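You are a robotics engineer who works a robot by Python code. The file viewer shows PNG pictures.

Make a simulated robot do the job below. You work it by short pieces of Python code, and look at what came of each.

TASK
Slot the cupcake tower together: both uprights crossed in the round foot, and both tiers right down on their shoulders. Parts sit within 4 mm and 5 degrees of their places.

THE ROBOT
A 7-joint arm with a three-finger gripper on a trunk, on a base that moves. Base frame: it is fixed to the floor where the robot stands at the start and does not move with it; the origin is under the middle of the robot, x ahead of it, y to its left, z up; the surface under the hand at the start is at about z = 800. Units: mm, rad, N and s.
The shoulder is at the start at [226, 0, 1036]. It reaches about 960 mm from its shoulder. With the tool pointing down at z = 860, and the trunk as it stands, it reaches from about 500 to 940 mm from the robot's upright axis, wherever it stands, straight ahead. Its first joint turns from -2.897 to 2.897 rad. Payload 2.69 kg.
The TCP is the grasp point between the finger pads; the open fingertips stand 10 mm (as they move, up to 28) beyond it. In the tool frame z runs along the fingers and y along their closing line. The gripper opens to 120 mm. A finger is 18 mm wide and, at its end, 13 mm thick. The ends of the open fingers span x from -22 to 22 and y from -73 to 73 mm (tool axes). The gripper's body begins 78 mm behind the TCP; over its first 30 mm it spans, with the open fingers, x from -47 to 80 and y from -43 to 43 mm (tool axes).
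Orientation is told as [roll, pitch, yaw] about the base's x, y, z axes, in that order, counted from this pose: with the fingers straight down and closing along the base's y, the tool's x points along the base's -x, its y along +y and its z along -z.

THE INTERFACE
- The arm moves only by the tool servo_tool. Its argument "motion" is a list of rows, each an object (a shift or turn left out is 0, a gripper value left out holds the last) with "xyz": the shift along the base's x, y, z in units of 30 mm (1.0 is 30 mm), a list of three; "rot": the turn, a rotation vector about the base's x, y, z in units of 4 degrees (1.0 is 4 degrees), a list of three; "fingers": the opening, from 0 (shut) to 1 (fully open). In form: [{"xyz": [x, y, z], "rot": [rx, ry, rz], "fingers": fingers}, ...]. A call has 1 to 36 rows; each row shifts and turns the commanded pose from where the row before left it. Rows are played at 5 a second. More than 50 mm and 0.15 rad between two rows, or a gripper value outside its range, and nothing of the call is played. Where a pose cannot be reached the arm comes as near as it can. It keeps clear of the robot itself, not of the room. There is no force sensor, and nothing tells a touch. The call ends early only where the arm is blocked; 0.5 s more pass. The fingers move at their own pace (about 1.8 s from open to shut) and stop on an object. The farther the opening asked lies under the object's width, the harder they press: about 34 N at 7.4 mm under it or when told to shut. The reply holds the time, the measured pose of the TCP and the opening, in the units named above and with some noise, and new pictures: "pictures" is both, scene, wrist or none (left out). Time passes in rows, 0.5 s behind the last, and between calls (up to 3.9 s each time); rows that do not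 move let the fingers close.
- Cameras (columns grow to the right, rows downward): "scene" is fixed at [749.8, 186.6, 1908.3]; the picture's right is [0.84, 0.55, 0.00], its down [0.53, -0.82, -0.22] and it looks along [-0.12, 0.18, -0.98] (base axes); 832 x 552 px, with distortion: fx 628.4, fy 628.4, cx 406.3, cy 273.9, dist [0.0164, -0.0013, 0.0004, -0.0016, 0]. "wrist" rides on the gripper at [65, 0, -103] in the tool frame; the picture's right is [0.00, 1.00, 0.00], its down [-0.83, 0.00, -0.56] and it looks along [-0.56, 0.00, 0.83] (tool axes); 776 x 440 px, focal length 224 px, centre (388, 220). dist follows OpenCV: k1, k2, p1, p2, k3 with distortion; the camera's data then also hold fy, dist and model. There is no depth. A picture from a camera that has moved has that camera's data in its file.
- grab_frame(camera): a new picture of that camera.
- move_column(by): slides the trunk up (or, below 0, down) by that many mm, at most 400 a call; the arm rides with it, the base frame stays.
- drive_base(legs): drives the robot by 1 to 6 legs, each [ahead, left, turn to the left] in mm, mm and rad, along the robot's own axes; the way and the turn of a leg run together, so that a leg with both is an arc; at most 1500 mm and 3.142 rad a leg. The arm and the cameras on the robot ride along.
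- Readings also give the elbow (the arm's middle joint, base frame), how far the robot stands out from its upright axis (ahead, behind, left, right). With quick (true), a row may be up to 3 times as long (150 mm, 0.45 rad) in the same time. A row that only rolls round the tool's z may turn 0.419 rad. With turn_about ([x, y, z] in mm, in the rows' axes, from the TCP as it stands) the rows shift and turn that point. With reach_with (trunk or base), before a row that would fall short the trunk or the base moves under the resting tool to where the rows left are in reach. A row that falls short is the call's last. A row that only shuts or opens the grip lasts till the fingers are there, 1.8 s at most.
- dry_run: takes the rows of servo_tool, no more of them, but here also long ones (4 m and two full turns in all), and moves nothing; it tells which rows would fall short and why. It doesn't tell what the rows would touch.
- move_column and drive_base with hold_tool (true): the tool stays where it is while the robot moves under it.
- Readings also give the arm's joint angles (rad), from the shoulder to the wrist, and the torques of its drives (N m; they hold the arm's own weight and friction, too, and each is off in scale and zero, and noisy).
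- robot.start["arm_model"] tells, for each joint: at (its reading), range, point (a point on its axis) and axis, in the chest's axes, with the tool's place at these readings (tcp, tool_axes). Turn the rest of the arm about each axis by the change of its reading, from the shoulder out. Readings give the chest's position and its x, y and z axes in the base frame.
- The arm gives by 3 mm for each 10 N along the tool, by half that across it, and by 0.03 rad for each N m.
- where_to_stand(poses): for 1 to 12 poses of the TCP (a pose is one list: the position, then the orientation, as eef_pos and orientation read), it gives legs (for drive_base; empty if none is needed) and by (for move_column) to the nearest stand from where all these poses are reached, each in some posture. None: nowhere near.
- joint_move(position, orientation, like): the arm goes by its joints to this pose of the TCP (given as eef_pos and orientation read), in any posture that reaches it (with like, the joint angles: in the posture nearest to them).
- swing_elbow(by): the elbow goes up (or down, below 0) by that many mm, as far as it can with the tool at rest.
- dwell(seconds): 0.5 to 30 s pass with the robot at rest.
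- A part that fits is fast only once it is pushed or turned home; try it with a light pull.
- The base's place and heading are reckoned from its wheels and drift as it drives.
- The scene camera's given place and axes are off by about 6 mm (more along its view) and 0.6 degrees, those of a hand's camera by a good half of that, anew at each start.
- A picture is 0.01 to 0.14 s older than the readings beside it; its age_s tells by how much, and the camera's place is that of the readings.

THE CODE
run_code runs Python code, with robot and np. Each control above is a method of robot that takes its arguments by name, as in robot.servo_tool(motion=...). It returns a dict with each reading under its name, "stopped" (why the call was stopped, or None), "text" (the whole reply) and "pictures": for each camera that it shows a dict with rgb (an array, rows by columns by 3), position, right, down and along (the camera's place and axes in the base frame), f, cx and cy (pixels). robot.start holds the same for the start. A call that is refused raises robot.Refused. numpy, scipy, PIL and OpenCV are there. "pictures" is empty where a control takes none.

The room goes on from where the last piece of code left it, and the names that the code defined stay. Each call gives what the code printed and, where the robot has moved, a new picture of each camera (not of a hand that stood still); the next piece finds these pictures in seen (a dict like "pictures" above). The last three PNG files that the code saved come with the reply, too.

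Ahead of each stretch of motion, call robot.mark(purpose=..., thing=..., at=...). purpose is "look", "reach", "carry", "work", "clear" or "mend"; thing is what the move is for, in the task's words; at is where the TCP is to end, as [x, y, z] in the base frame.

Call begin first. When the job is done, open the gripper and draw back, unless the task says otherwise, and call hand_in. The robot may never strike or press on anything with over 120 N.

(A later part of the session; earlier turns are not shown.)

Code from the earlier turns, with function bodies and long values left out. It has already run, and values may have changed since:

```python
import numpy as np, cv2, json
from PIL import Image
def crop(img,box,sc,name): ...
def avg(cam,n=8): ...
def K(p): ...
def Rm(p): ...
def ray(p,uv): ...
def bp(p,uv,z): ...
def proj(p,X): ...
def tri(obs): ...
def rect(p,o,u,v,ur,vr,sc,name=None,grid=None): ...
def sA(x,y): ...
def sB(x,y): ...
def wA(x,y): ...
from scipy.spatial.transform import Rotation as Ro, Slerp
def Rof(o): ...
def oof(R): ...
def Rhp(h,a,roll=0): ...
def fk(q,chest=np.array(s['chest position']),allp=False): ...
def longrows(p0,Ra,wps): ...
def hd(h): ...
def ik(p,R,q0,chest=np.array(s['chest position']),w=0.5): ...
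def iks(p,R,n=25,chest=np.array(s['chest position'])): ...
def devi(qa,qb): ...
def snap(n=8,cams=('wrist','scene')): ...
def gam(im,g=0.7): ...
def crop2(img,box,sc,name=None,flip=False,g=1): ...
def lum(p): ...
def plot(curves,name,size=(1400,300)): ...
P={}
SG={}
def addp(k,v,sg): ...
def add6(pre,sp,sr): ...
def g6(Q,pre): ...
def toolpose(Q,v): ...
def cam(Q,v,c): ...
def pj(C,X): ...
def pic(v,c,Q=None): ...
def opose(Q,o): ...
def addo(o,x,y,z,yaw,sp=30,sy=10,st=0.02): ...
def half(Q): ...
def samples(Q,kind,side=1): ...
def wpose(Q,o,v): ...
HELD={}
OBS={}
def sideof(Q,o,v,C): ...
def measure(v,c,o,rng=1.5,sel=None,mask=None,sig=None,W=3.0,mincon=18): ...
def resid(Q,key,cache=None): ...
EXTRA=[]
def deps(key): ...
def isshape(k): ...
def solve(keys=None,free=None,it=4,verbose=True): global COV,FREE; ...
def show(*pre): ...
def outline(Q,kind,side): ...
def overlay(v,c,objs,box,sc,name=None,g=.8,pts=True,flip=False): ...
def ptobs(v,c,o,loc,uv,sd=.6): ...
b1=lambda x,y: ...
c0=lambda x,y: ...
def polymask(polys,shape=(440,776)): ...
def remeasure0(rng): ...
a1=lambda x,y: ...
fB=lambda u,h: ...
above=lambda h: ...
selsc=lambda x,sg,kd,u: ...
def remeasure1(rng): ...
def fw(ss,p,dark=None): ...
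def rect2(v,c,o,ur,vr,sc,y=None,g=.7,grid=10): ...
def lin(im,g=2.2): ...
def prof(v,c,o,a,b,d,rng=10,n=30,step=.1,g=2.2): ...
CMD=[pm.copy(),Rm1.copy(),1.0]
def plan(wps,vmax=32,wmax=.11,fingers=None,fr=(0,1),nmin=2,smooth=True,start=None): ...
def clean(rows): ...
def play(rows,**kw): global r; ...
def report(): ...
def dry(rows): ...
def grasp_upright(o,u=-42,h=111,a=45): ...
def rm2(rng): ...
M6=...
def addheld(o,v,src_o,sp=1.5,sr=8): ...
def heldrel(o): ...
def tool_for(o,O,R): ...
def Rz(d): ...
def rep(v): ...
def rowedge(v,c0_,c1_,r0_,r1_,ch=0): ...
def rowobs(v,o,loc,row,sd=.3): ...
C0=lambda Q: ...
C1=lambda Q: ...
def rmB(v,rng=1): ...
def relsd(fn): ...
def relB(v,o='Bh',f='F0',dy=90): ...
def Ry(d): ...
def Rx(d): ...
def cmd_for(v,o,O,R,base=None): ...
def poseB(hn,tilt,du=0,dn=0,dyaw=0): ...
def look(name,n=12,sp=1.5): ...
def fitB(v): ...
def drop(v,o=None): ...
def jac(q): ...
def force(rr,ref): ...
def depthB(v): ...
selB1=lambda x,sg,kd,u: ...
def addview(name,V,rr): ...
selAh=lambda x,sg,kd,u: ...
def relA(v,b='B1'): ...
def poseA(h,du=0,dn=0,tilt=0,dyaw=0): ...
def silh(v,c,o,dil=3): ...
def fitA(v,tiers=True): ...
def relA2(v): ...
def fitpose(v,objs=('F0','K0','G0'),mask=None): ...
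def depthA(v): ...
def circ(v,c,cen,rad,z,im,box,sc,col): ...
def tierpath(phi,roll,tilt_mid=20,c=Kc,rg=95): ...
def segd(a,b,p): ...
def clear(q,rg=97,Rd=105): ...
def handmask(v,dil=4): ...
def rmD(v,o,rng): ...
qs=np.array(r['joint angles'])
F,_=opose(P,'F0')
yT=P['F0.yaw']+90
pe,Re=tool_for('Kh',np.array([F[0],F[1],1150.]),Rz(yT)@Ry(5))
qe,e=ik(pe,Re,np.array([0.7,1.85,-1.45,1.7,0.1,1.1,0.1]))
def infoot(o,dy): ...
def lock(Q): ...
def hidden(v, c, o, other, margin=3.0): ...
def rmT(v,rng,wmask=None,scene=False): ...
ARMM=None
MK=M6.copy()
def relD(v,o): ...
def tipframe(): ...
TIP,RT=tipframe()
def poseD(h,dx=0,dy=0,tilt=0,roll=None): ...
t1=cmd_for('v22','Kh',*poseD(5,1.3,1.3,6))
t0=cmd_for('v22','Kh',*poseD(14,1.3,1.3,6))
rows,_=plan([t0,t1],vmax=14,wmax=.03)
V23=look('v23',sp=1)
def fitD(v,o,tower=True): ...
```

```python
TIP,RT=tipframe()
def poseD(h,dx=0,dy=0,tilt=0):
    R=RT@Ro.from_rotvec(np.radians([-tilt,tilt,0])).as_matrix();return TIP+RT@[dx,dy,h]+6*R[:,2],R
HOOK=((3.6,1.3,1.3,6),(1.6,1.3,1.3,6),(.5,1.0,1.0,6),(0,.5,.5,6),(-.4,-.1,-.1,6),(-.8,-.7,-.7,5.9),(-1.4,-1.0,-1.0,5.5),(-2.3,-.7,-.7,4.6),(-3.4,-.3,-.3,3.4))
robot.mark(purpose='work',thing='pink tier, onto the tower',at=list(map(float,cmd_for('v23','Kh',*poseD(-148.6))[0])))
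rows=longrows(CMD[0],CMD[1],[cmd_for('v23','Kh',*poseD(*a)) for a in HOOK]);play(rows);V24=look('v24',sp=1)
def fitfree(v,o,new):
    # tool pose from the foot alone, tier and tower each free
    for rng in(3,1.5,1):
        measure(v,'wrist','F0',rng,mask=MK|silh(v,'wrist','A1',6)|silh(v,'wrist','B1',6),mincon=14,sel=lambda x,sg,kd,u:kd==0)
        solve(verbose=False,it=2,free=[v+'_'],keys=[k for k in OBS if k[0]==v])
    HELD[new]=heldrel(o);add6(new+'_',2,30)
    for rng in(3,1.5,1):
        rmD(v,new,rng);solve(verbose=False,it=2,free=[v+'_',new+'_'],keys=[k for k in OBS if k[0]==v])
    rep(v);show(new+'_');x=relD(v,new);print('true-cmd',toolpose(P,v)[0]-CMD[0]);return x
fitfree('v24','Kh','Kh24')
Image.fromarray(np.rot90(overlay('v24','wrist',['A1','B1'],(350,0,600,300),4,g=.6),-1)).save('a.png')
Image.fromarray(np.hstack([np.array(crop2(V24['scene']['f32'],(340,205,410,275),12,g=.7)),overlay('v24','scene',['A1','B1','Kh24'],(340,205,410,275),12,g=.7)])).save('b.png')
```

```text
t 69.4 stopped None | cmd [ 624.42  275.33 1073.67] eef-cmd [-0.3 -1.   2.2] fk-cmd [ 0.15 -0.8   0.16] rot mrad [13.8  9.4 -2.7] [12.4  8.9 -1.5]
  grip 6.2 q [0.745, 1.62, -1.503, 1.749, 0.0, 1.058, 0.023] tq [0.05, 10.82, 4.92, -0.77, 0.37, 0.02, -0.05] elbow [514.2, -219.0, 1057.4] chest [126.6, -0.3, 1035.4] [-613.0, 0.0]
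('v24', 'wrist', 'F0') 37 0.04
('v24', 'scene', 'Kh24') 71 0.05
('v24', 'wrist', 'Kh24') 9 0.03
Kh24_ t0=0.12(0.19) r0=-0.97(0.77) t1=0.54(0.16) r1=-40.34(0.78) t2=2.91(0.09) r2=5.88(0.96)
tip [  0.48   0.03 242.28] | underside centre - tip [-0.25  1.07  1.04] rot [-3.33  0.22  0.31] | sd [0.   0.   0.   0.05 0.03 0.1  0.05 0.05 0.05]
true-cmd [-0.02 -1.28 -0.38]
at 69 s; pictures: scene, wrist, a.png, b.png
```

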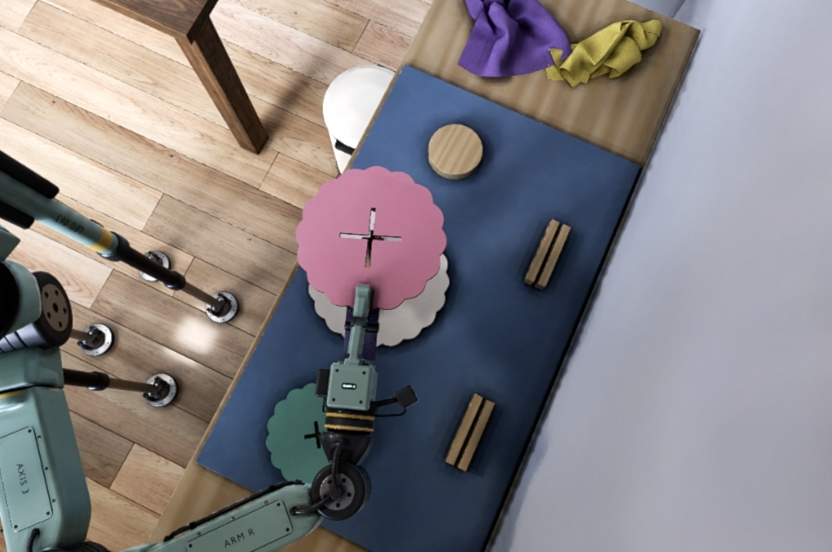

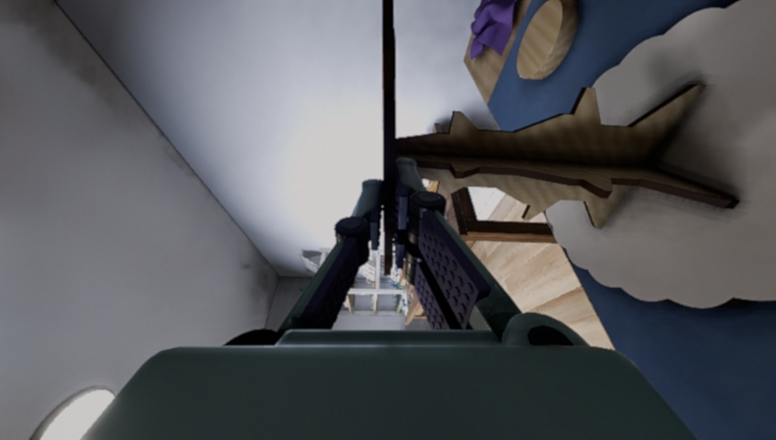

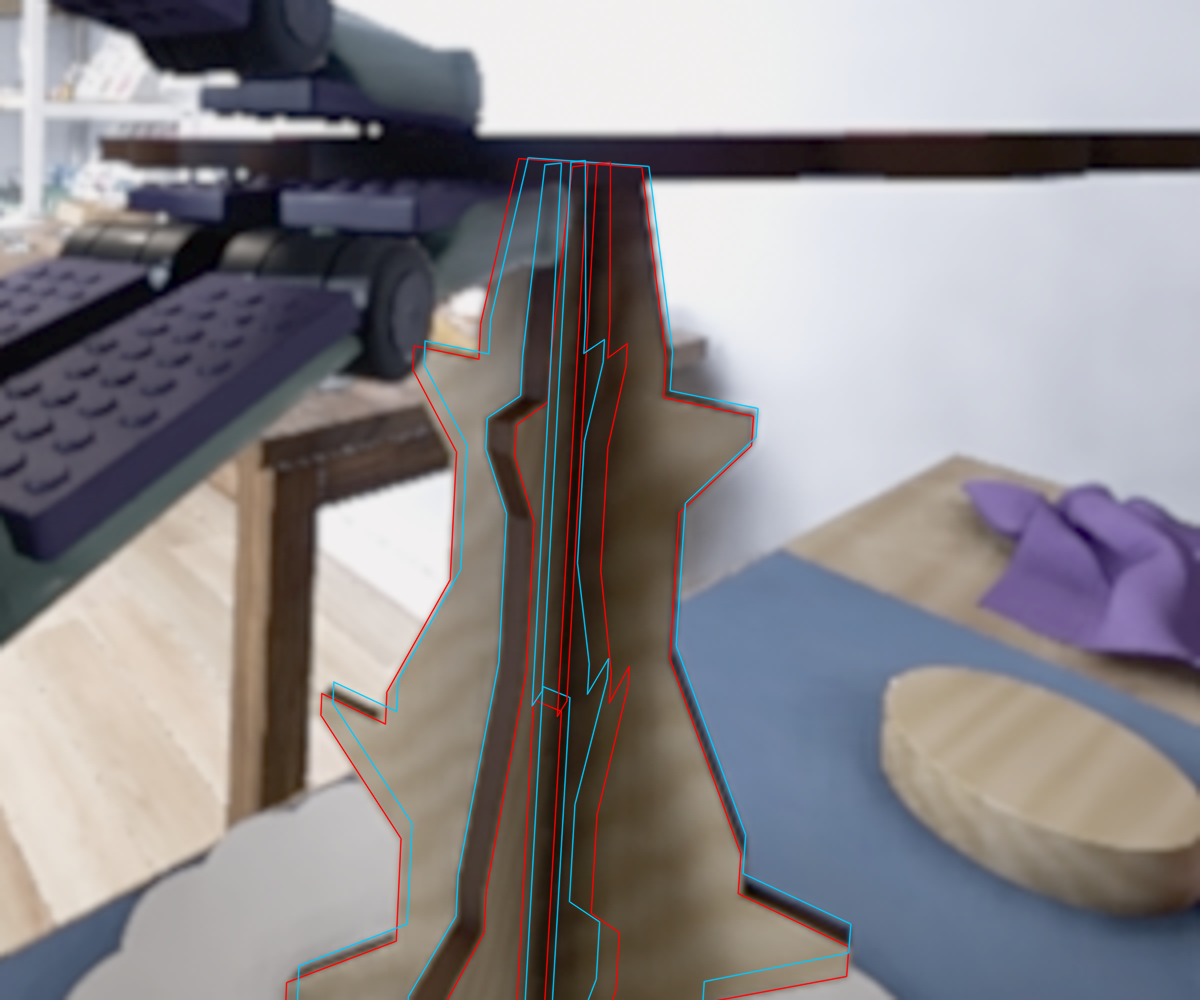

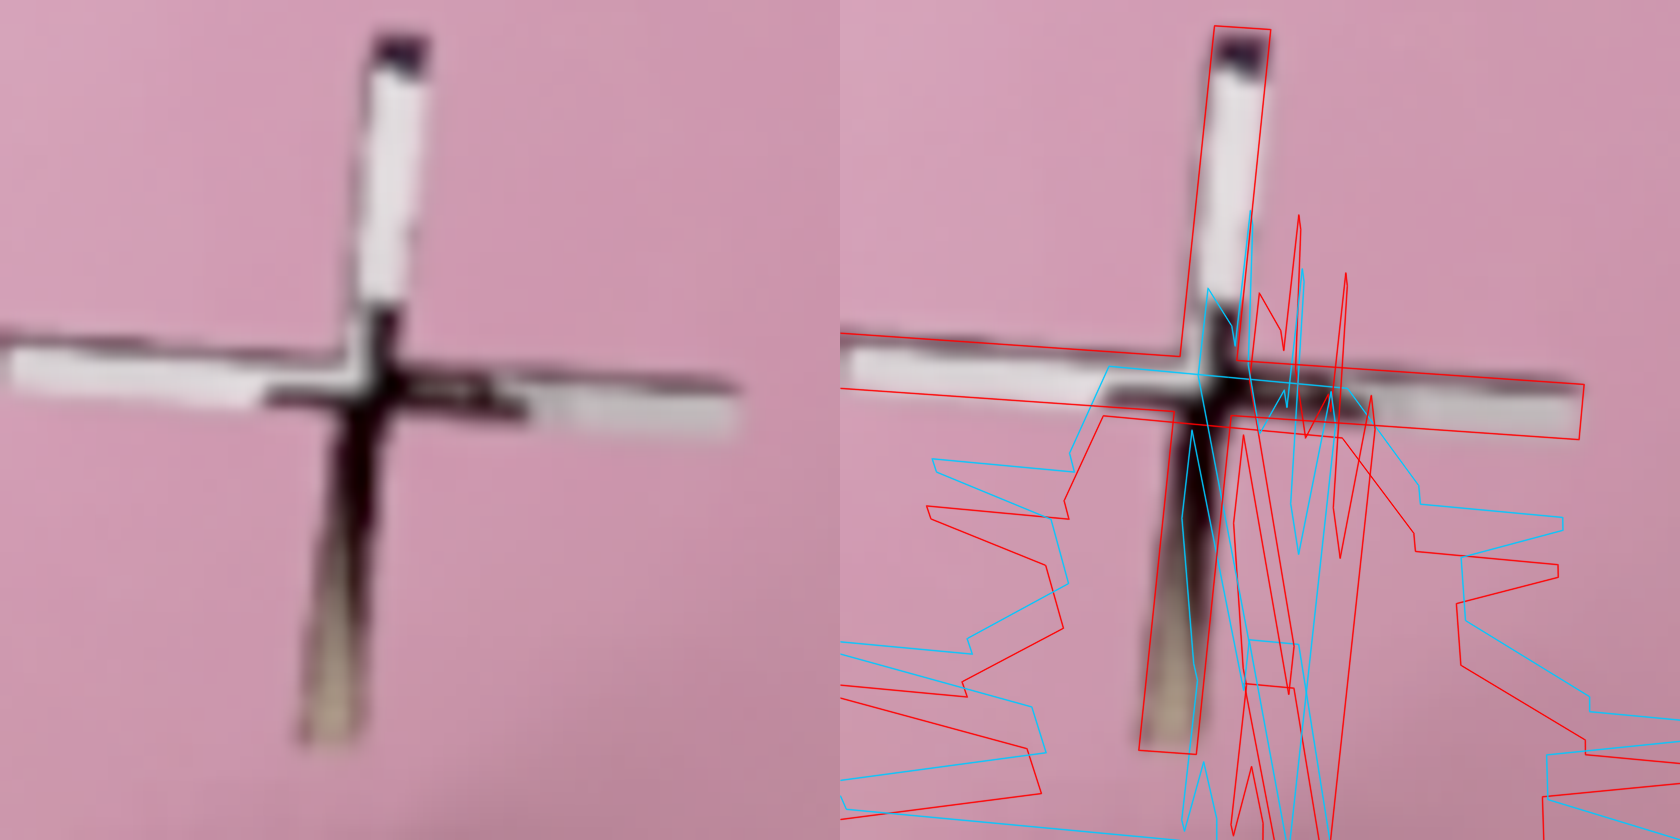

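```python
drop('v24')
robot.mark(purpose='mend',thing='pink tier, onto the tower',at=list(map(float,cmd_for('v23','Kh',*poseD(3.6,1.1,1.1,10))[0])))
seq=((-1,0,0,4),(2,.5,.5,5.5),(4.5,.9,.9,7.5),(5,1.1,1.1,9.2),(4.6,1.1,1.1,10),(3.8,1.1,1.1,10),(3.4,1.1,1.1,10))
rows=longrows(CMD[0],CMD[1],[cmd_for('v23','Kh',*poseD(*a)) for a in seq]);play(rows);V25=look('v25',sp=1)
def retower(v,an='A1',bn='B1'):
    for rng in(2.5,1.2,1):
        rmT(v,rng,MK);solve(verbose=False,it=2,free=[v+'_','A1.','B1.'],keys=[k for k in OBS if k[0]==v])
fitfree('v25','Kh','Kh25')
Image.fromarray(np.rot90(overlay('v25','wrist',['A1','B1'],(350,0,600,300),4,g=.6),-1)).save('a.png')
Image.fromarray(np.hstack([np.array(crop2(V25['scene']['f32'],(340,205,410,275),12,g=.7)),overlay('v25','scene',['A1','B1','Kh25'],(340,205,410,275),12,g=.7)])).save('b.png')
```

```text
t 71.0 stopped None | cmd [ 620.34  276.56 1091.25] eef-cmd [ 1.4 -0.3  0.7] fk-cmd [-0.76  0.78  3.24] rot mrad [ 0.7  3.9 -1.3] [ 1.6  4.2 -1.4]
  grip 6.2 q [0.749, 1.735, -1.468, 1.752, -0.037, 1.056, -0.002] tq [-0.61, 9.95, 6.67, -1.98, 1.41, -0.3, 0.01] elbow [510.8, -216.0, 1098.7] chest [126.1, -0.2, 1035.3] [-613.0, 0.0]
('v25', 'wrist', 'F0') 52 0.05
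('v25', 'scene', 'Kh25') 70 0.05
('v25', 'wrist', 'Kh25') 9 0.1
Kh25_ t0=0.32(0.17) r0=-0.71(0.67) t1=0.64(0.15) r1=-0.62(0.62) t2=-0.00(0.06) r2=4.87(0.89)
tip [  0.48   0.03 242.28] | underside centre - tip [2.42 1.76 3.27] rot [-9.71  9.95  0.16] | sd [0.   0.   0.   0.04 0.03 0.1  0.04 0.04 0.04]
true-cmd [-0.24  0.38 -0.5 ]
at 71 s; pictures: scene, wrist, a.png, b.png
```

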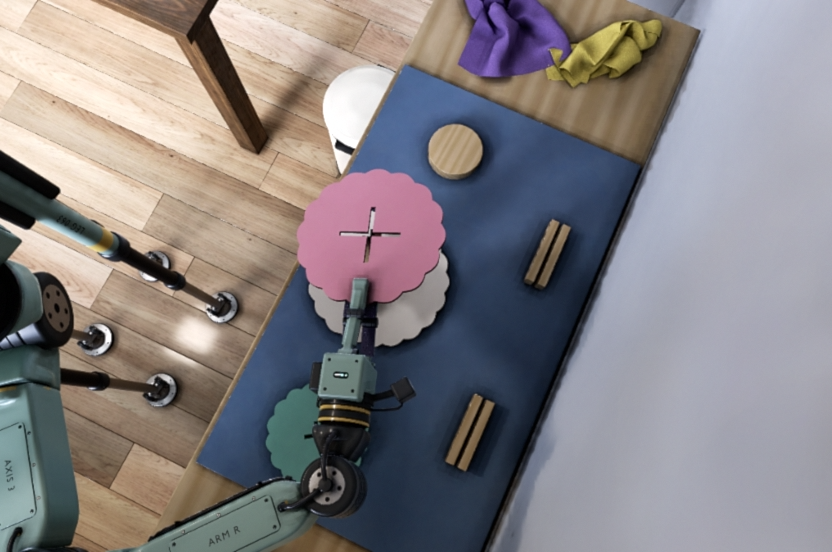

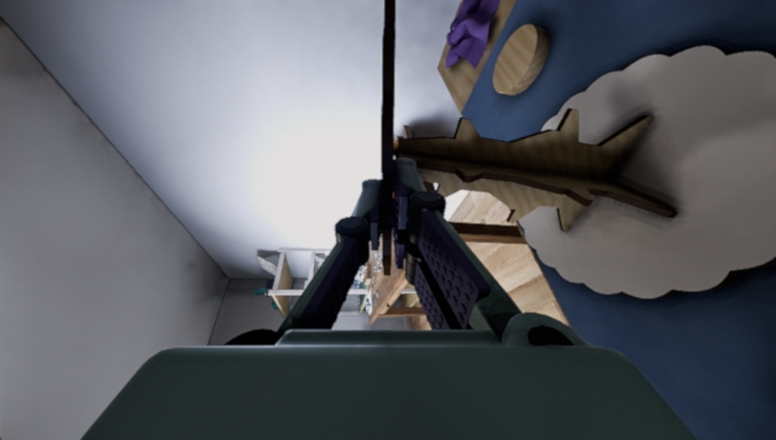

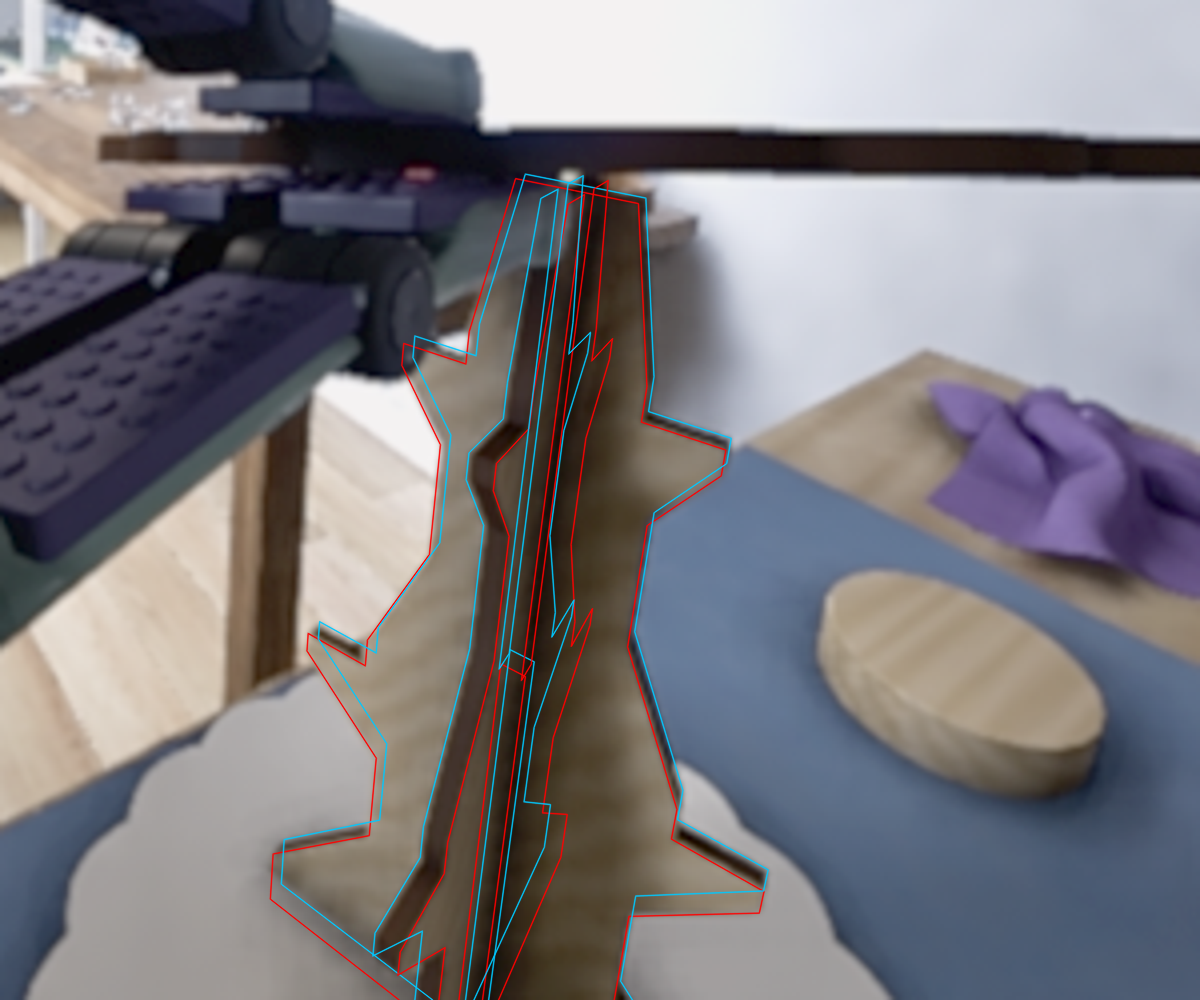

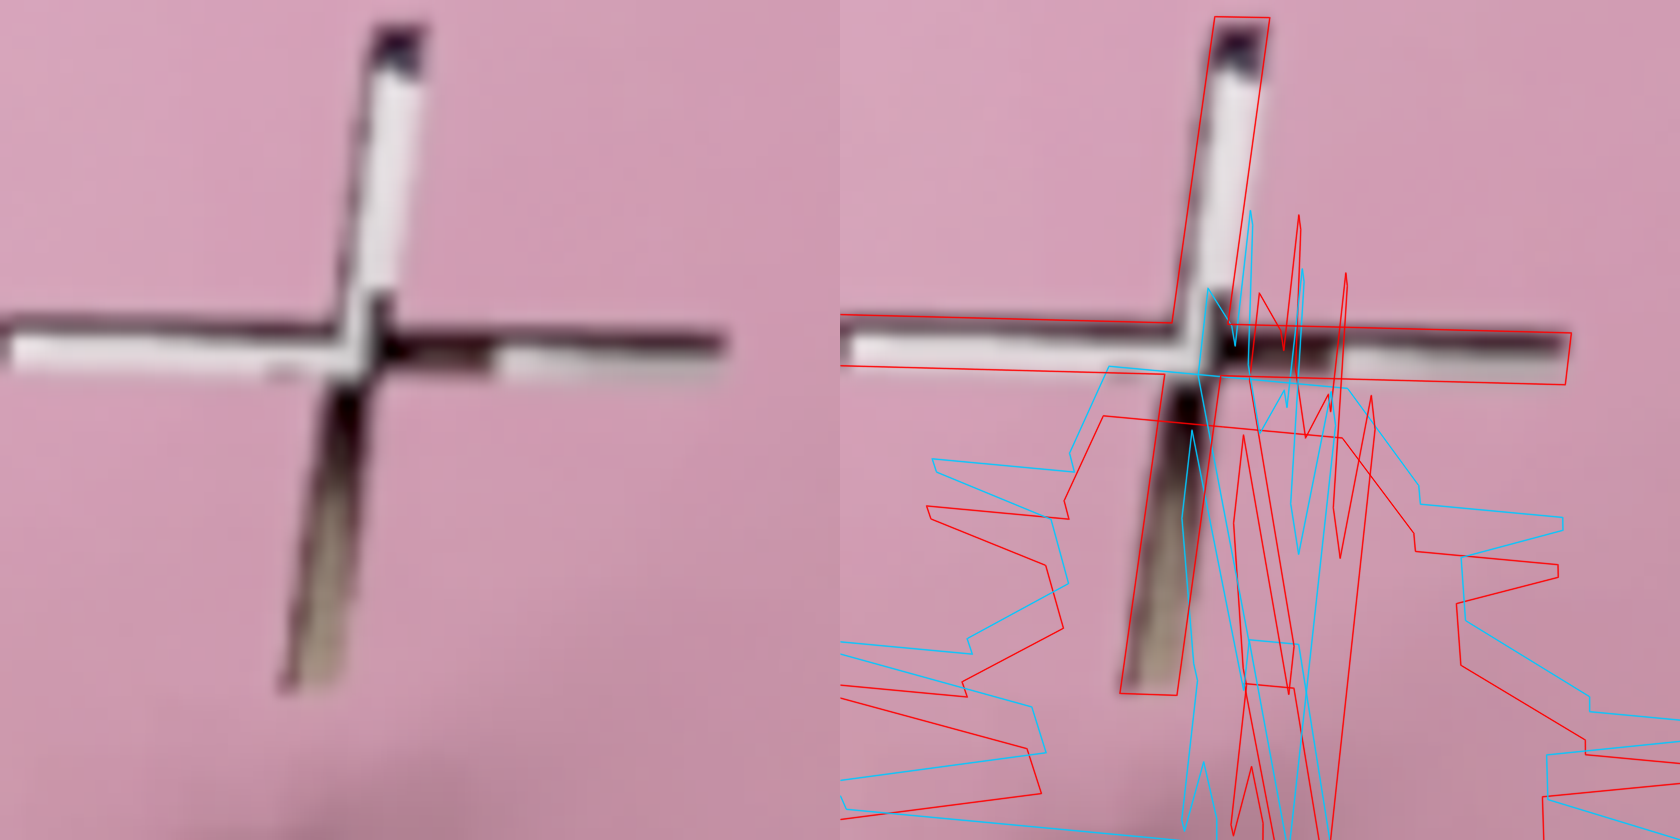

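```python
def poseD(h,dx=0,dy=0,tilt=0,yaw=0):
    R=RT@Ro.from_rotvec(np.radians([-tilt,tilt,yaw])).as_matrix();return TIP+RT@[dx,dy,h]+6*R[:,2],R
cur=np.array([3.27,2.42,1.76])
def shift(dh,dx,dy): return RT@[dx,dy,dh]
rows=longrows(CMD[0],CMD[1],[(CMD[0]+shift(-.45,-.4,-.2),CMD[1]),(CMD[0]+shift(-.8,-.9,-.5),CMD[1]),(CMD[0]+shift(-.8,-.9,-.5),CMD[1])]);play(rows);V26=look('v26',sp=1)
fitfree('v26','Kh25','Kh26')
def pics(v,o):
    a=np.rot90(overlay(v,'wrist',['A1','B1'],(370,90,510,230),6,g=.6),-1)
    Image.fromarray(np.hstack([a,overlay(v,'scene',['A1','B1',o],(350,215,392,257),20,g=.7,pts=False)])).save('a.png')
pics('v26','Kh26')
```

```text
t 71.7 stopped None | cmd [ 621.2   276.01 1090.45] eef-cmd [ 0.9 -1.5  0.8] fk-cmd [-0.07 -0.87  2.8 ] rot mrad [ 0.   5.2 -2.6] [ 1.6  4.2 -1.4]
  grip 6.2 q [0.752, 1.733, -1.47, 1.749, -0.038, 1.061, -0.003] tq [0.15, 10.15, 6.48, -2.0, 1.36, -0.23, -0.04] elbow [510.0, -218.9, 1095.2] chest [126.1, -0.3, 1035.3] [-613.0, 0.0]
('v26', 'wrist', 'F0') 54 0.05
('v26', 'scene', 'Kh26') 70 0.05
('v26', 'wrist', 'Kh26') 9 0.1
Kh26_ t0=0.16(0.16) r0=0.60(0.68) t1=-0.16(0.14) r1=-0.14(0.62) t2=0.05(0.06) r2=1.14(0.90)
tip [  0.48   0.03 242.28] | underside centre - tip [-0.05  1.39  2.85] rot [-9.68  9.88  0.15] | sd [0.   0.   0.   0.04 0.03 0.1  0.04 0.04 0.05]
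true-cmd [ 0.25 -1.36 -0.29]
at 72 s; pictures: scene, wrist, a.png
```

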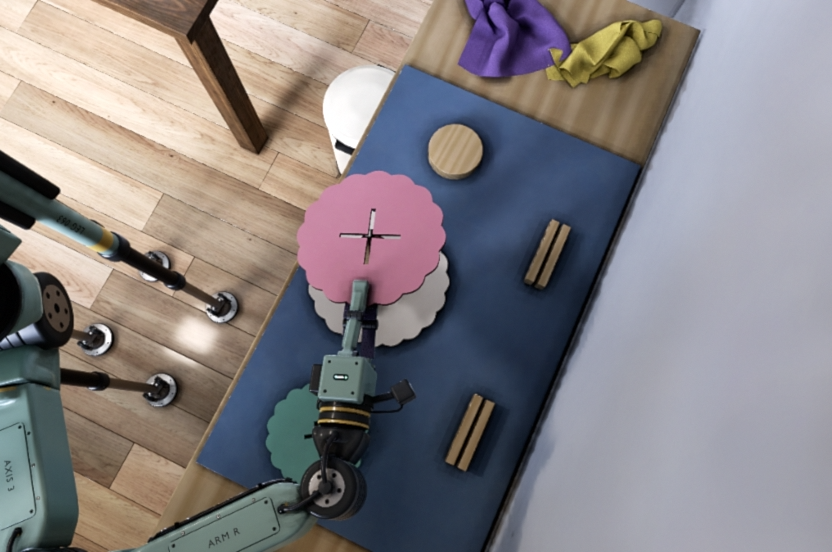

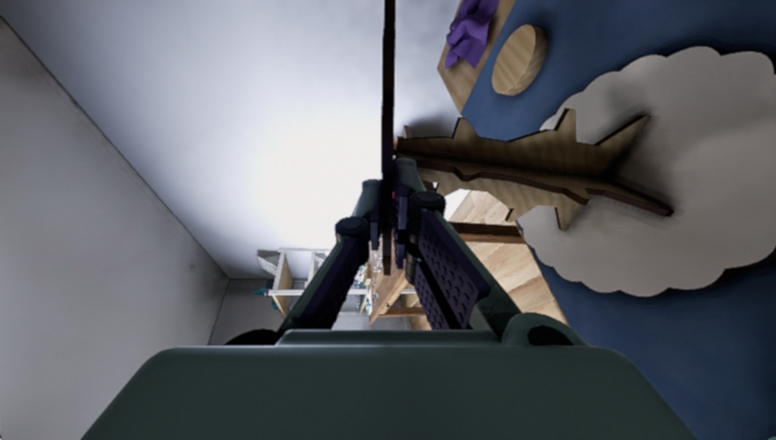

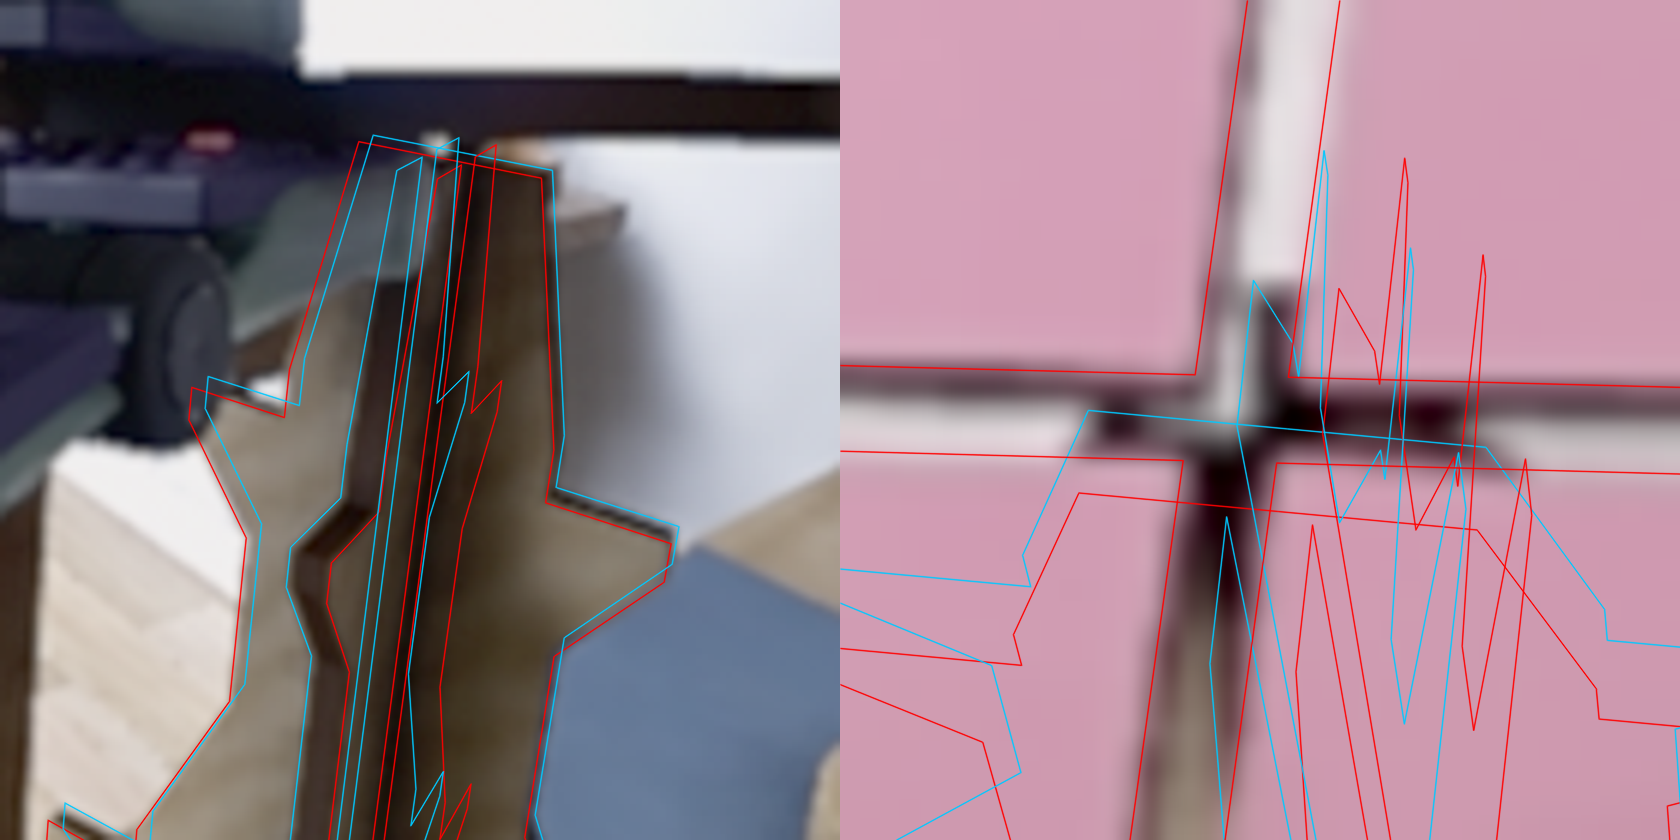

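```python
rows=longrows(CMD[0],CMD[1],[(CMD[0]+shift(*a),CMD[1]) for a in((-.35,-.03,-.35),(-.55,-.06,-.9),(-.7,-.1,-1.4),(-.85,-.12,-1.8))]);play(rows);V27=look('v27',sp=1)
fitfree('v27','Kh26','Kh27');pics('v27','Kh27')
```

```text
t 72.5 stopped None | cmd [ 622.85  276.75 1089.6 ] eef-cmd [ 0.3 -0.4 -1.6] fk-cmd [-0.71 -0.7   2.86] rot mrad [7.3 5.6 0.2] [6.3 7.9 0.6]
  grip 6.2 q [0.747, 1.726, -1.471, 1.744, -0.038, 1.063, -0.009] tq [-0.62, 10.39, 5.87, -1.5, 1.06, -0.16, -0.12] elbow [510.7, -218.2, 1091.1] chest [126.0, -0.3, 1035.3] [-613.0, 0.0]
('v27', 'wrist', 'F0') 54 0.05
('v27', 'scene', 'Kh27') 71 0.05
('v27', 'wrist', 'Kh27') 9 0.06
Kh27_ t0=-0.13(0.16) r0=0.21(0.67) t1=-0.00(0.14) r1=-1.50(0.62) t2=0.14(0.06) r2=-0.22(0.90)
tip [  0.48   0.03 242.28] | underside centre - tip [0.26 0.   1.88] rot [-9.72  9.46  0.19] | sd [0.   0.   0.   0.04 0.03 0.1  0.04 0.04 0.05]
true-cmd [-0.19 -1.13 -1.12]
at 73 s; pictures: scene, wrist, a.png
```

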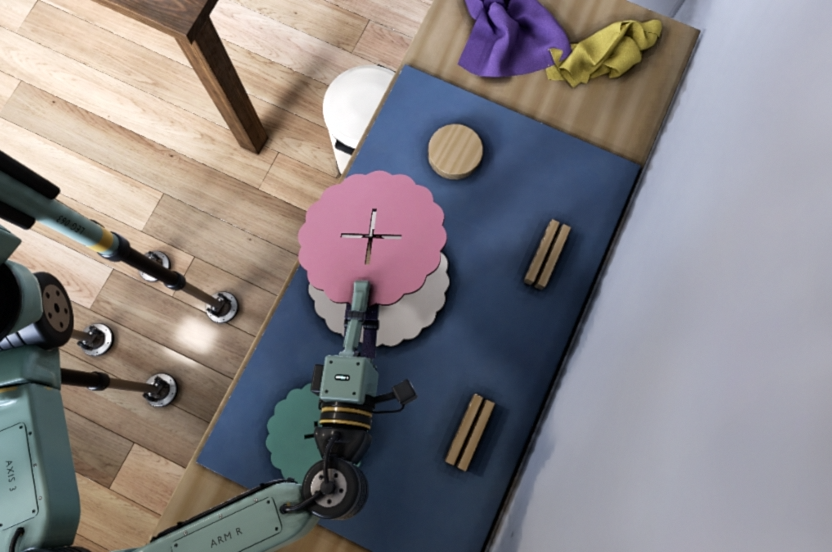

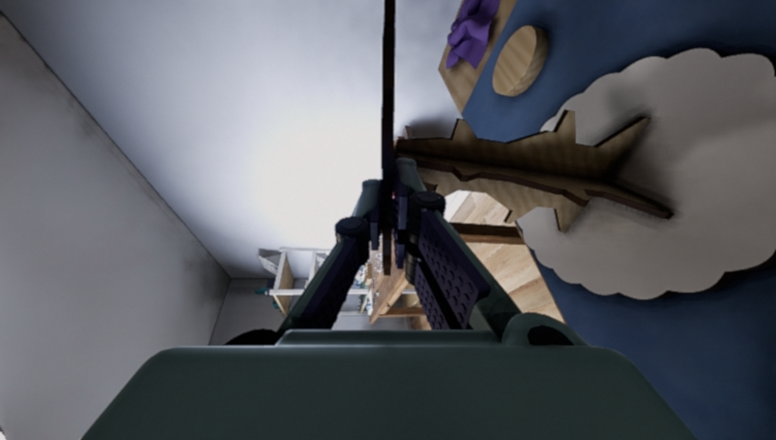

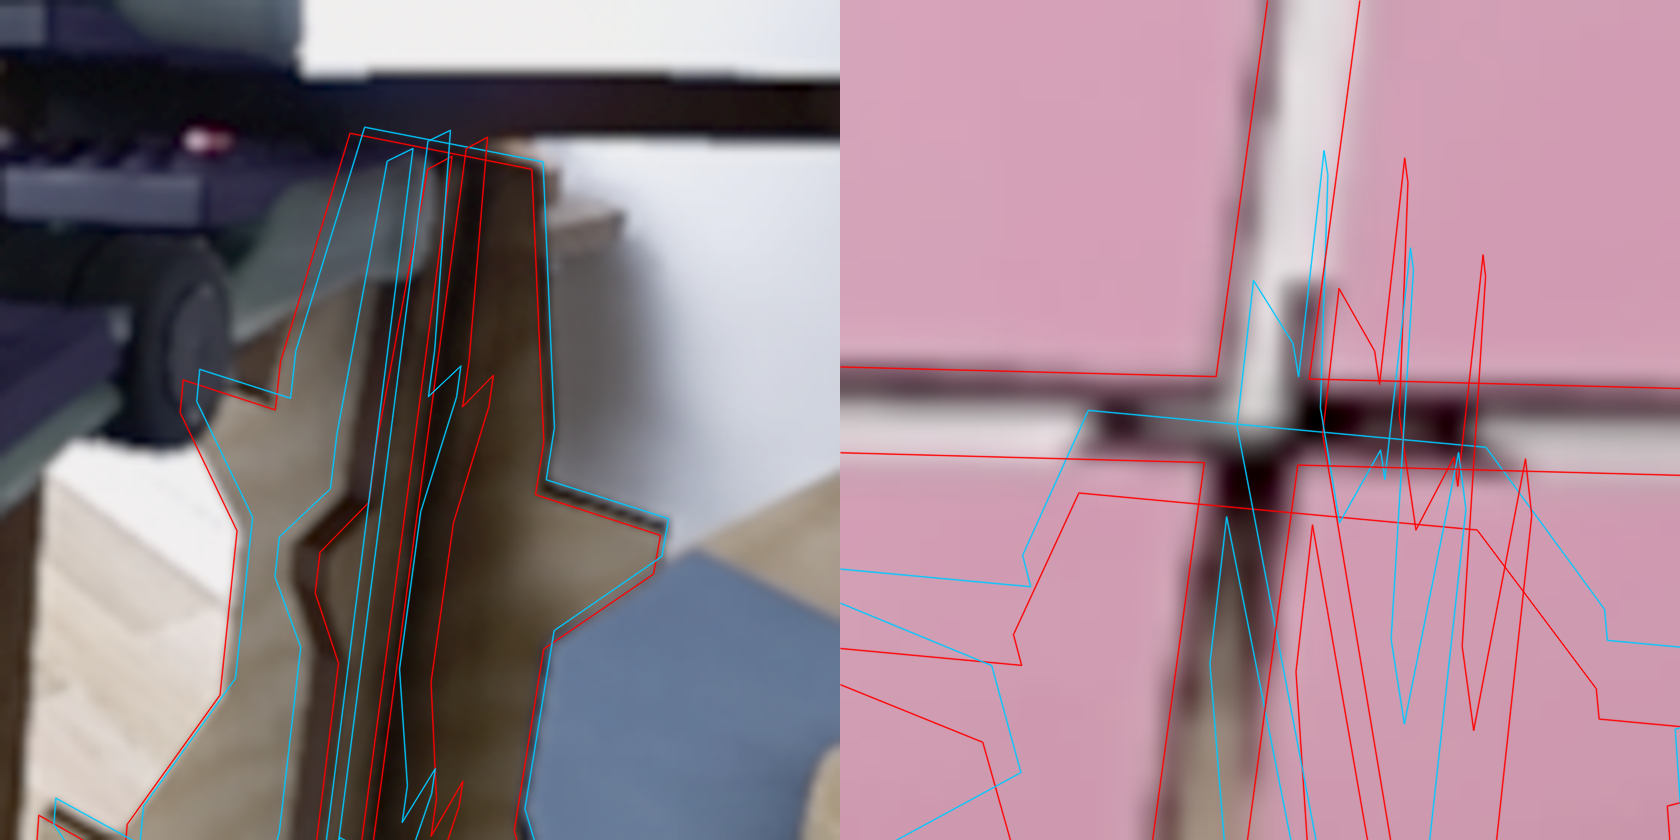

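```python
def towerstate(v,o):
    # refit copies of both uprights in this view only
    sv={k:P[k] for k in P if k[:3] in('A1.','B1.')};ex=list(EXTRA);EXTRA[:]=[e for e in EXTRA if e[0] is not lock];sg={k:SG[k] for k in('A1.a','B1.a')}
    for k in sg: SG[k]=2
    for rng in(3,1.5,1):
        rmT(v,rng,MK);solve(verbose=False,it=2,free=['A1.','B1.'],keys=[(v,'wrist','A1'),(v,'wrist','B1')])
    rep(v);show('A1.','B1.');x=relD(v,o);pics(v,o)
    P.update(sv);EXTRA[:]=ex;SG.update(sg);drop(v,'A1');drop(v,'B1');return x
for v,o in(('v26','Kh26'),('v27','Kh27')): towerstate(v,o)
```

```text
('v26', 'wrist', 'F0') 55 0.05
('v26', 'scene', 'Kh26') 70 0.05
('v26', 'wrist', 'Kh26') 9 0.1
('v26', 'wrist', 'A1') 92 0.09
('v26', 'wrist', 'B1') 42 0.07
A1. x=580.84(0.06) y=360.88(0.06) z=813.34(0.08) yaw=28.25(0.04) a=-0.03(0.04) b=0.05(0.02)
B1. x=580.59(0.24) y=360.55(0.27) z=813.12(0.28) yaw=118.18(0.09) a=0.03(0.03) b=-0.01(0.05)
tip [  0.17  -0.12 242.31] | underside centre - tip [0.25 1.53 2.82] rot [-9.68  9.88  0.15] | sd [0.17 0.16 0.15 0.17 0.16 0.15 0.   0.   0.  ]
('v27', 'wrist', 'F0') 55 0.05
('v27', 'scene', 'Kh27') 71 0.05
('v27', 'wrist', 'Kh27') 9 0.06
('v27', 'wrist', 'A1') 92 0.06
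('v27', 'wrist', 'B1') 40 0.06
A1. x=580.93(0.06) y=361.02(0.06) z=813.28(0.07) yaw=28.12(0.04) a=-0.09(0.04) b=0.10(0.02)
B1. x=580.63(0.24) y=360.43(0.26) z=813.41(0.27) yaw=118.20(0.09) a=0.52(0.03) b=0.00(0.05)
tip [  0.53  -2.28 242.42] | underside centre - tip [0.21 2.31 1.74] rot [-9.72  9.46  0.19] | sd [0.16 0.16 0.14 0.16 0.16 0.14 0.   0.   0.  ]
at 73 s; pictures: a.png
```

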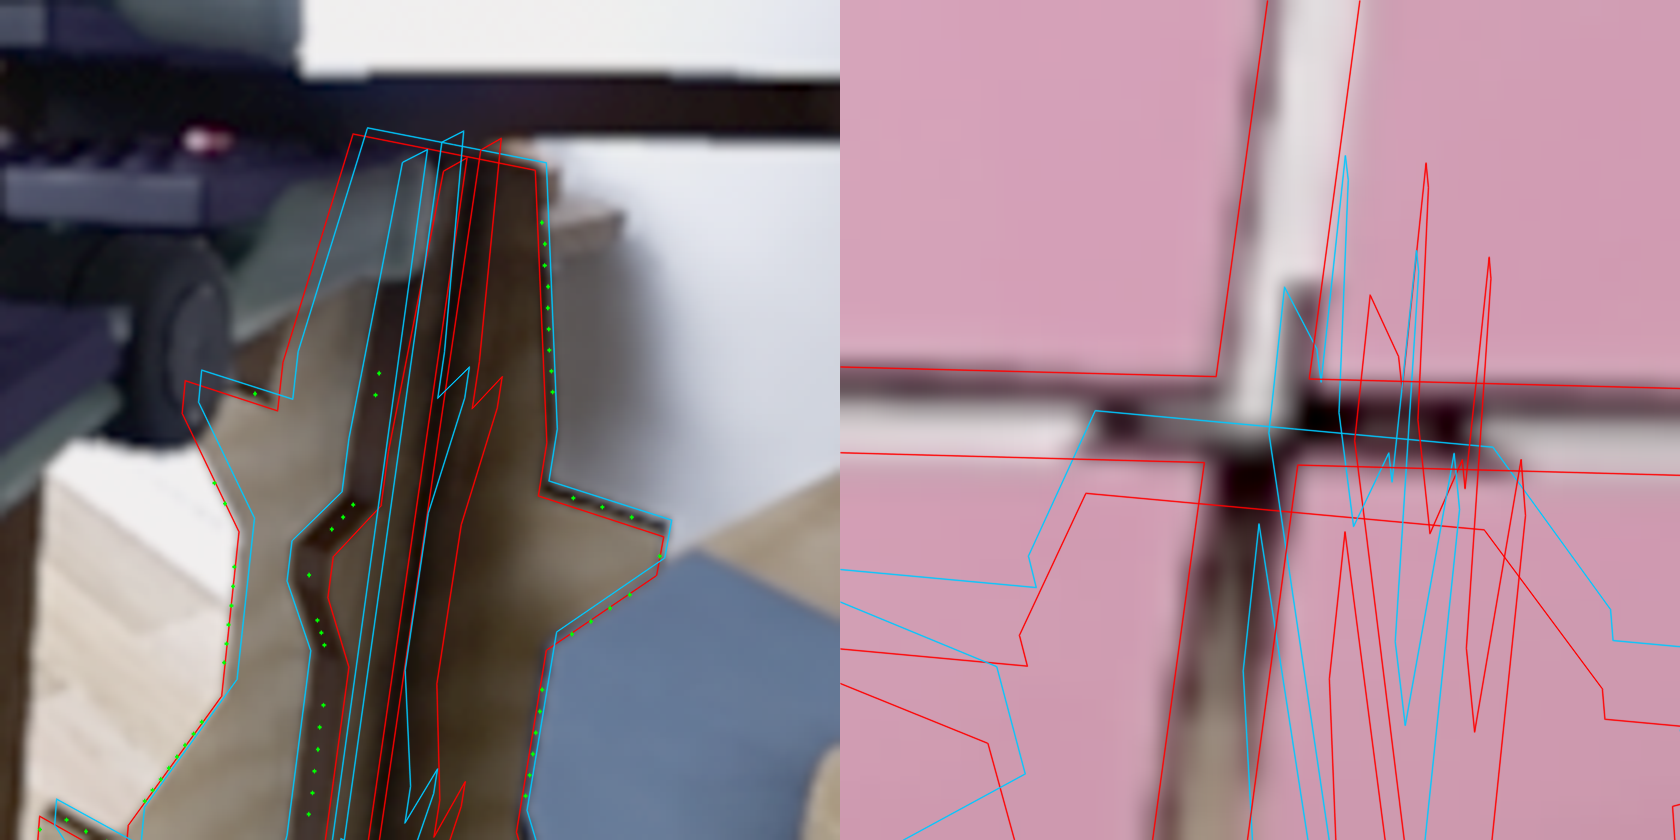

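```python
rows=longrows(CMD[0],CMD[1],[(CMD[0]+shift(*a),CMD[1]) for a in((.25,0,0),(.45,0,0),(.45,0,0))]);play(rows);V28=look('v28',sp=1)
fitfree('v28','Kh27','Kh28');towerstate('v28','Kh28');
```

```text
t 73.3 stopped None | cmd [ 622.85  276.75 1090.05] eef-cmd [-1.5 -0.1 -0.8] fk-cmd [-0.46 -0.01  2.49] rot mrad [ 2.4  4.3 -3.5] [ 2.8  6.  -3.1]
  grip 6.2 q [0.747, 1.73, -1.471, 1.745, -0.04, 1.059, -0.005] tq [-0.06, 10.18, 6.34, -1.59, 1.3, -0.26, -0.04] elbow [509.5, -211.9, 1094.1] chest [126.0, -0.3, 1035.3] [-613.0, 0.0]
('v28', 'wrist', 'F0') 54 0.05
('v28', 'scene', 'Kh28') 70 0.05
('v28', 'wrist', 'Kh28') 9 0.05
Kh28_ t0=-0.02(0.16) r0=-0.85(0.62) t1=-0.03(0.14) r1=-2.07(0.59) t2=0.12(0.06) r2=0.62(0.88)
tip [  0.48   0.03 242.28] | underside centre - tip [ 1.02 -0.06  1.87] rot [-9.72  9.64  0.18] | sd [0.   0.   0.   0.04 0.03 0.1  0.04 0.04 0.04]
true-cmd [-0.67 -0.41 -1.22]
('v28', 'wrist', 'F0') 55 0.05
('v28', 'scene', 'Kh28') 70 0.05
('v28', 'wrist', 'Kh28') 9 0.05
('v28', 'wrist', 'A1') 89 0.08
('v28', 'wrist', 'B1') 42 0.09
A1. x=580.82(0.06) y=361.02(0.06) z=813.26(0.08) yaw=28.17(0.04) a=-0.07(0.04) b=0.06(0.02)
B1. x=580.70(0.24) y=360.29(0.25) z=813.44(0.27) yaw=118.25(0.09) a=0.39(0.03) b=0.00(0.05)
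tip [  0.47  -1.69 242.43] | underside centre - tip [1.03 1.66 1.73] rot [-9.72  9.64  0.18] | sd [0.16 0.16 0.14 0.16 0.16 0.14 0.   0.   0.  ]
at 73 s; pictures: scene, wrist, a.png
```

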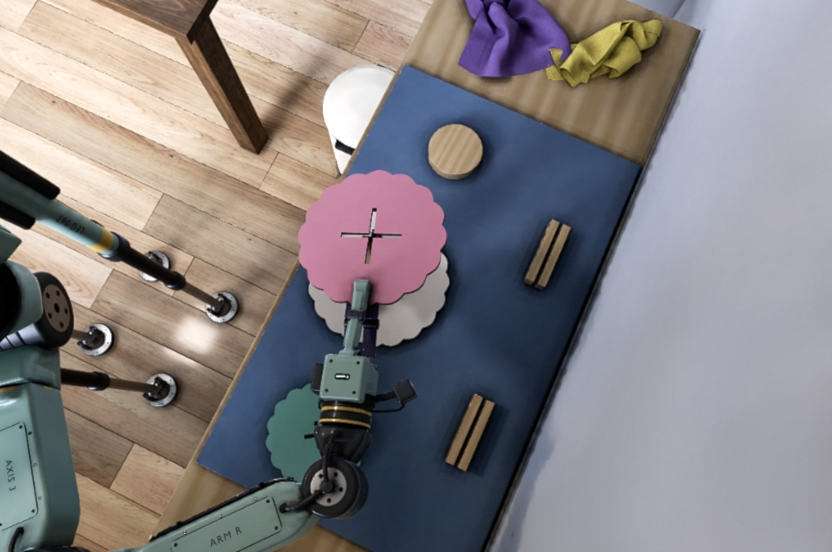

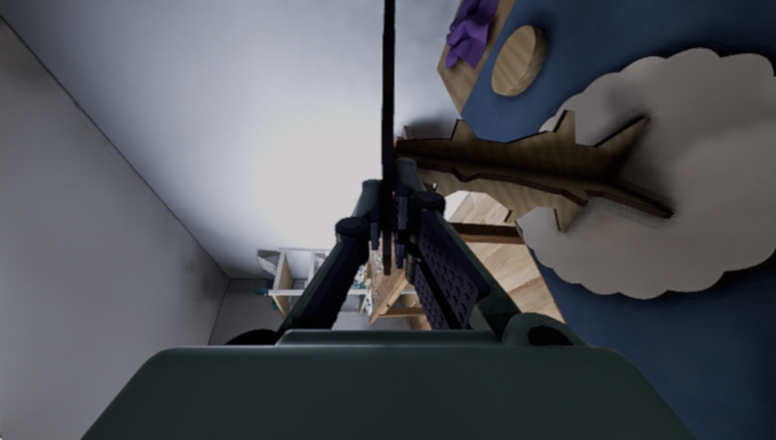

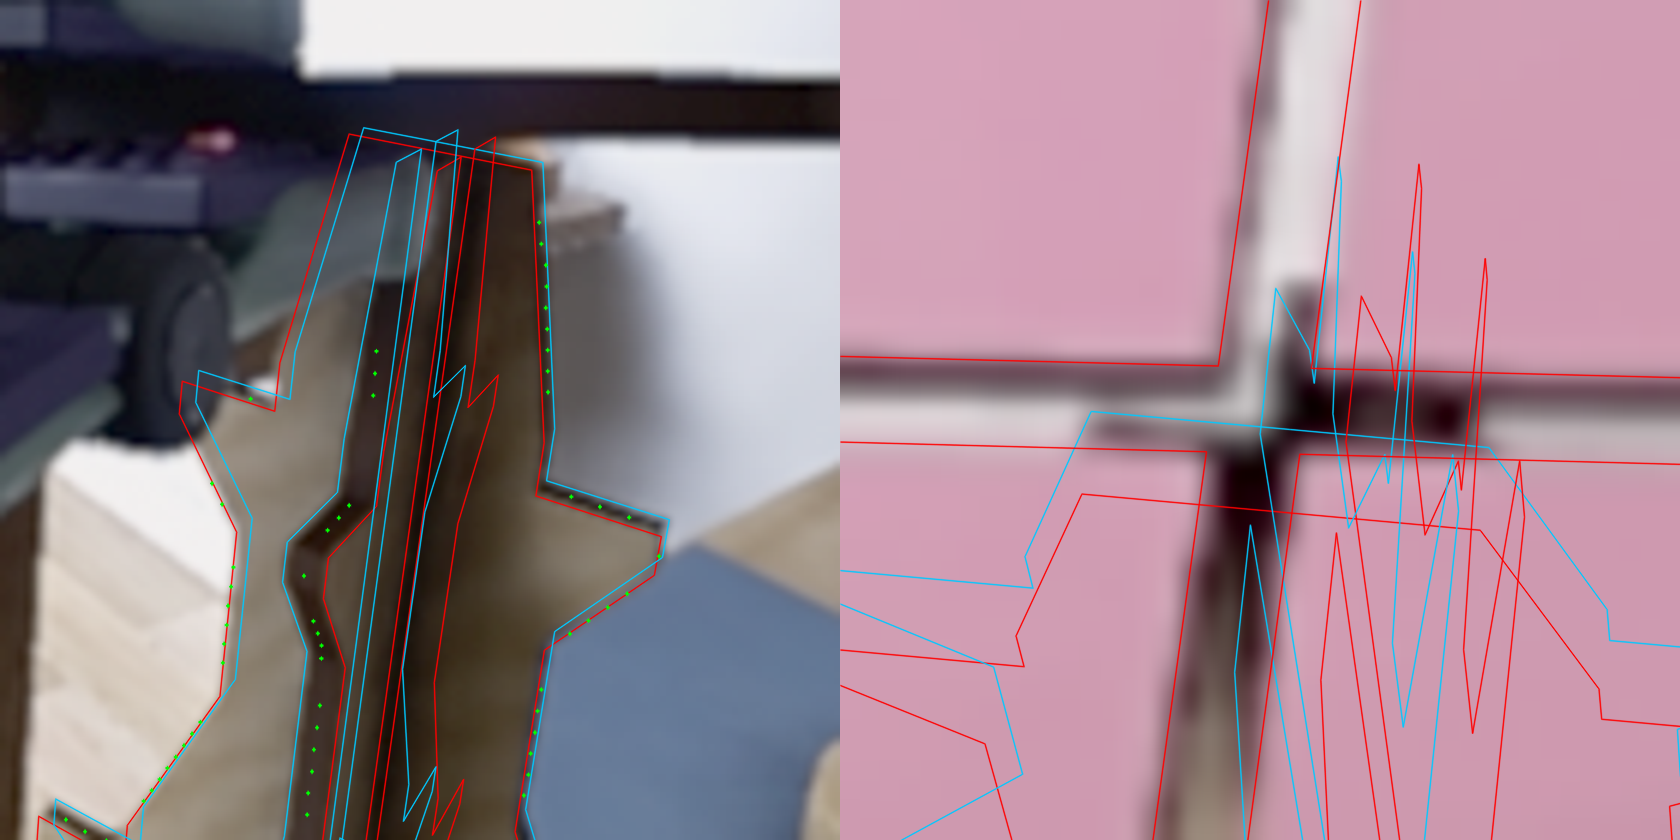

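```python
rows=longrows(CMD[0],CMD[1],[(CMD[0]+shift(*a),CMD[1]) for a in((.35,-.1,-.05),(.7,-.25,-.1),(.7,-.25,-.1))]);play(rows);V29=look('v29',sp=1)
fitfree('v29','Kh28','Kh29');towerstate('v29','Kh29');
```

```text
t 74.0 stopped None | cmd [ 623.05  276.58 1090.75] eef-cmd [ 1.1  0.1 -1.1] fk-cmd [ 0.35 -0.    2.21] rot mrad [ 0.9  5.4 -2.8] [-0.6  4.1 -2.7]
  grip 6.2 q [0.745, 1.731, -1.471, 1.74, -0.04, 1.063, -0.003] tq [-0.06, 11.04, 6.52, -1.22, 1.46, -0.28, -0.02] elbow [509.3, -215.0, 1093.9] chest [126.0, -0.3, 1035.3] [-613.0, 0.0]
('v29', 'wrist', 'F0') 56 0.05
('v29', 'scene', 'Kh29') 70 0.05
('v29', 'wrist', 'Kh29') 9 0.04
Kh29_ t0=-0.05(0.15) r0=0.66(0.64) t1=-0.05(0.13) r1=0.25(0.60) t2=0.04(0.06) r2=-0.62(0.87)
tip [  0.48   0.03 242.28] | underside centre - tip [ 0.25 -1.28  2.29] rot [-9.69  9.75  0.13] | sd [0.   0.   0.   0.04 0.03 0.09 0.04 0.04 0.04]
true-cmd [ 0.47 -0.32 -1.4 ]
('v29', 'wrist', 'F0') 57 0.05
('v29', 'scene', 'Kh29') 70 0.05
('v29', 'wrist', 'Kh29') 9 0.04
('v29', 'wrist', 'A1') 87 0.06
('v29', 'wrist', 'B1') 41 0.08
A1. x=580.94(0.06) y=361.00(0.06) z=813.31(0.08) yaw=28.13(0.04) a=-0.05(0.04) b=0.05(0.02)
B1. x=580.71(0.24) y=360.33(0.25) z=813.43(0.27) yaw=118.20(0.09) a=0.32(0.03) b=-0.00(0.05)
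tip [  0.33  -1.42 242.45] | underside centre - tip [0.4  0.16 2.12] rot [-9.69  9.75  0.13] | sd [0.17 0.16 0.14 0.17 0.16 0.14 0.   0.   0.  ]
at 74 s; pictures: scene, wrist, a.png
```

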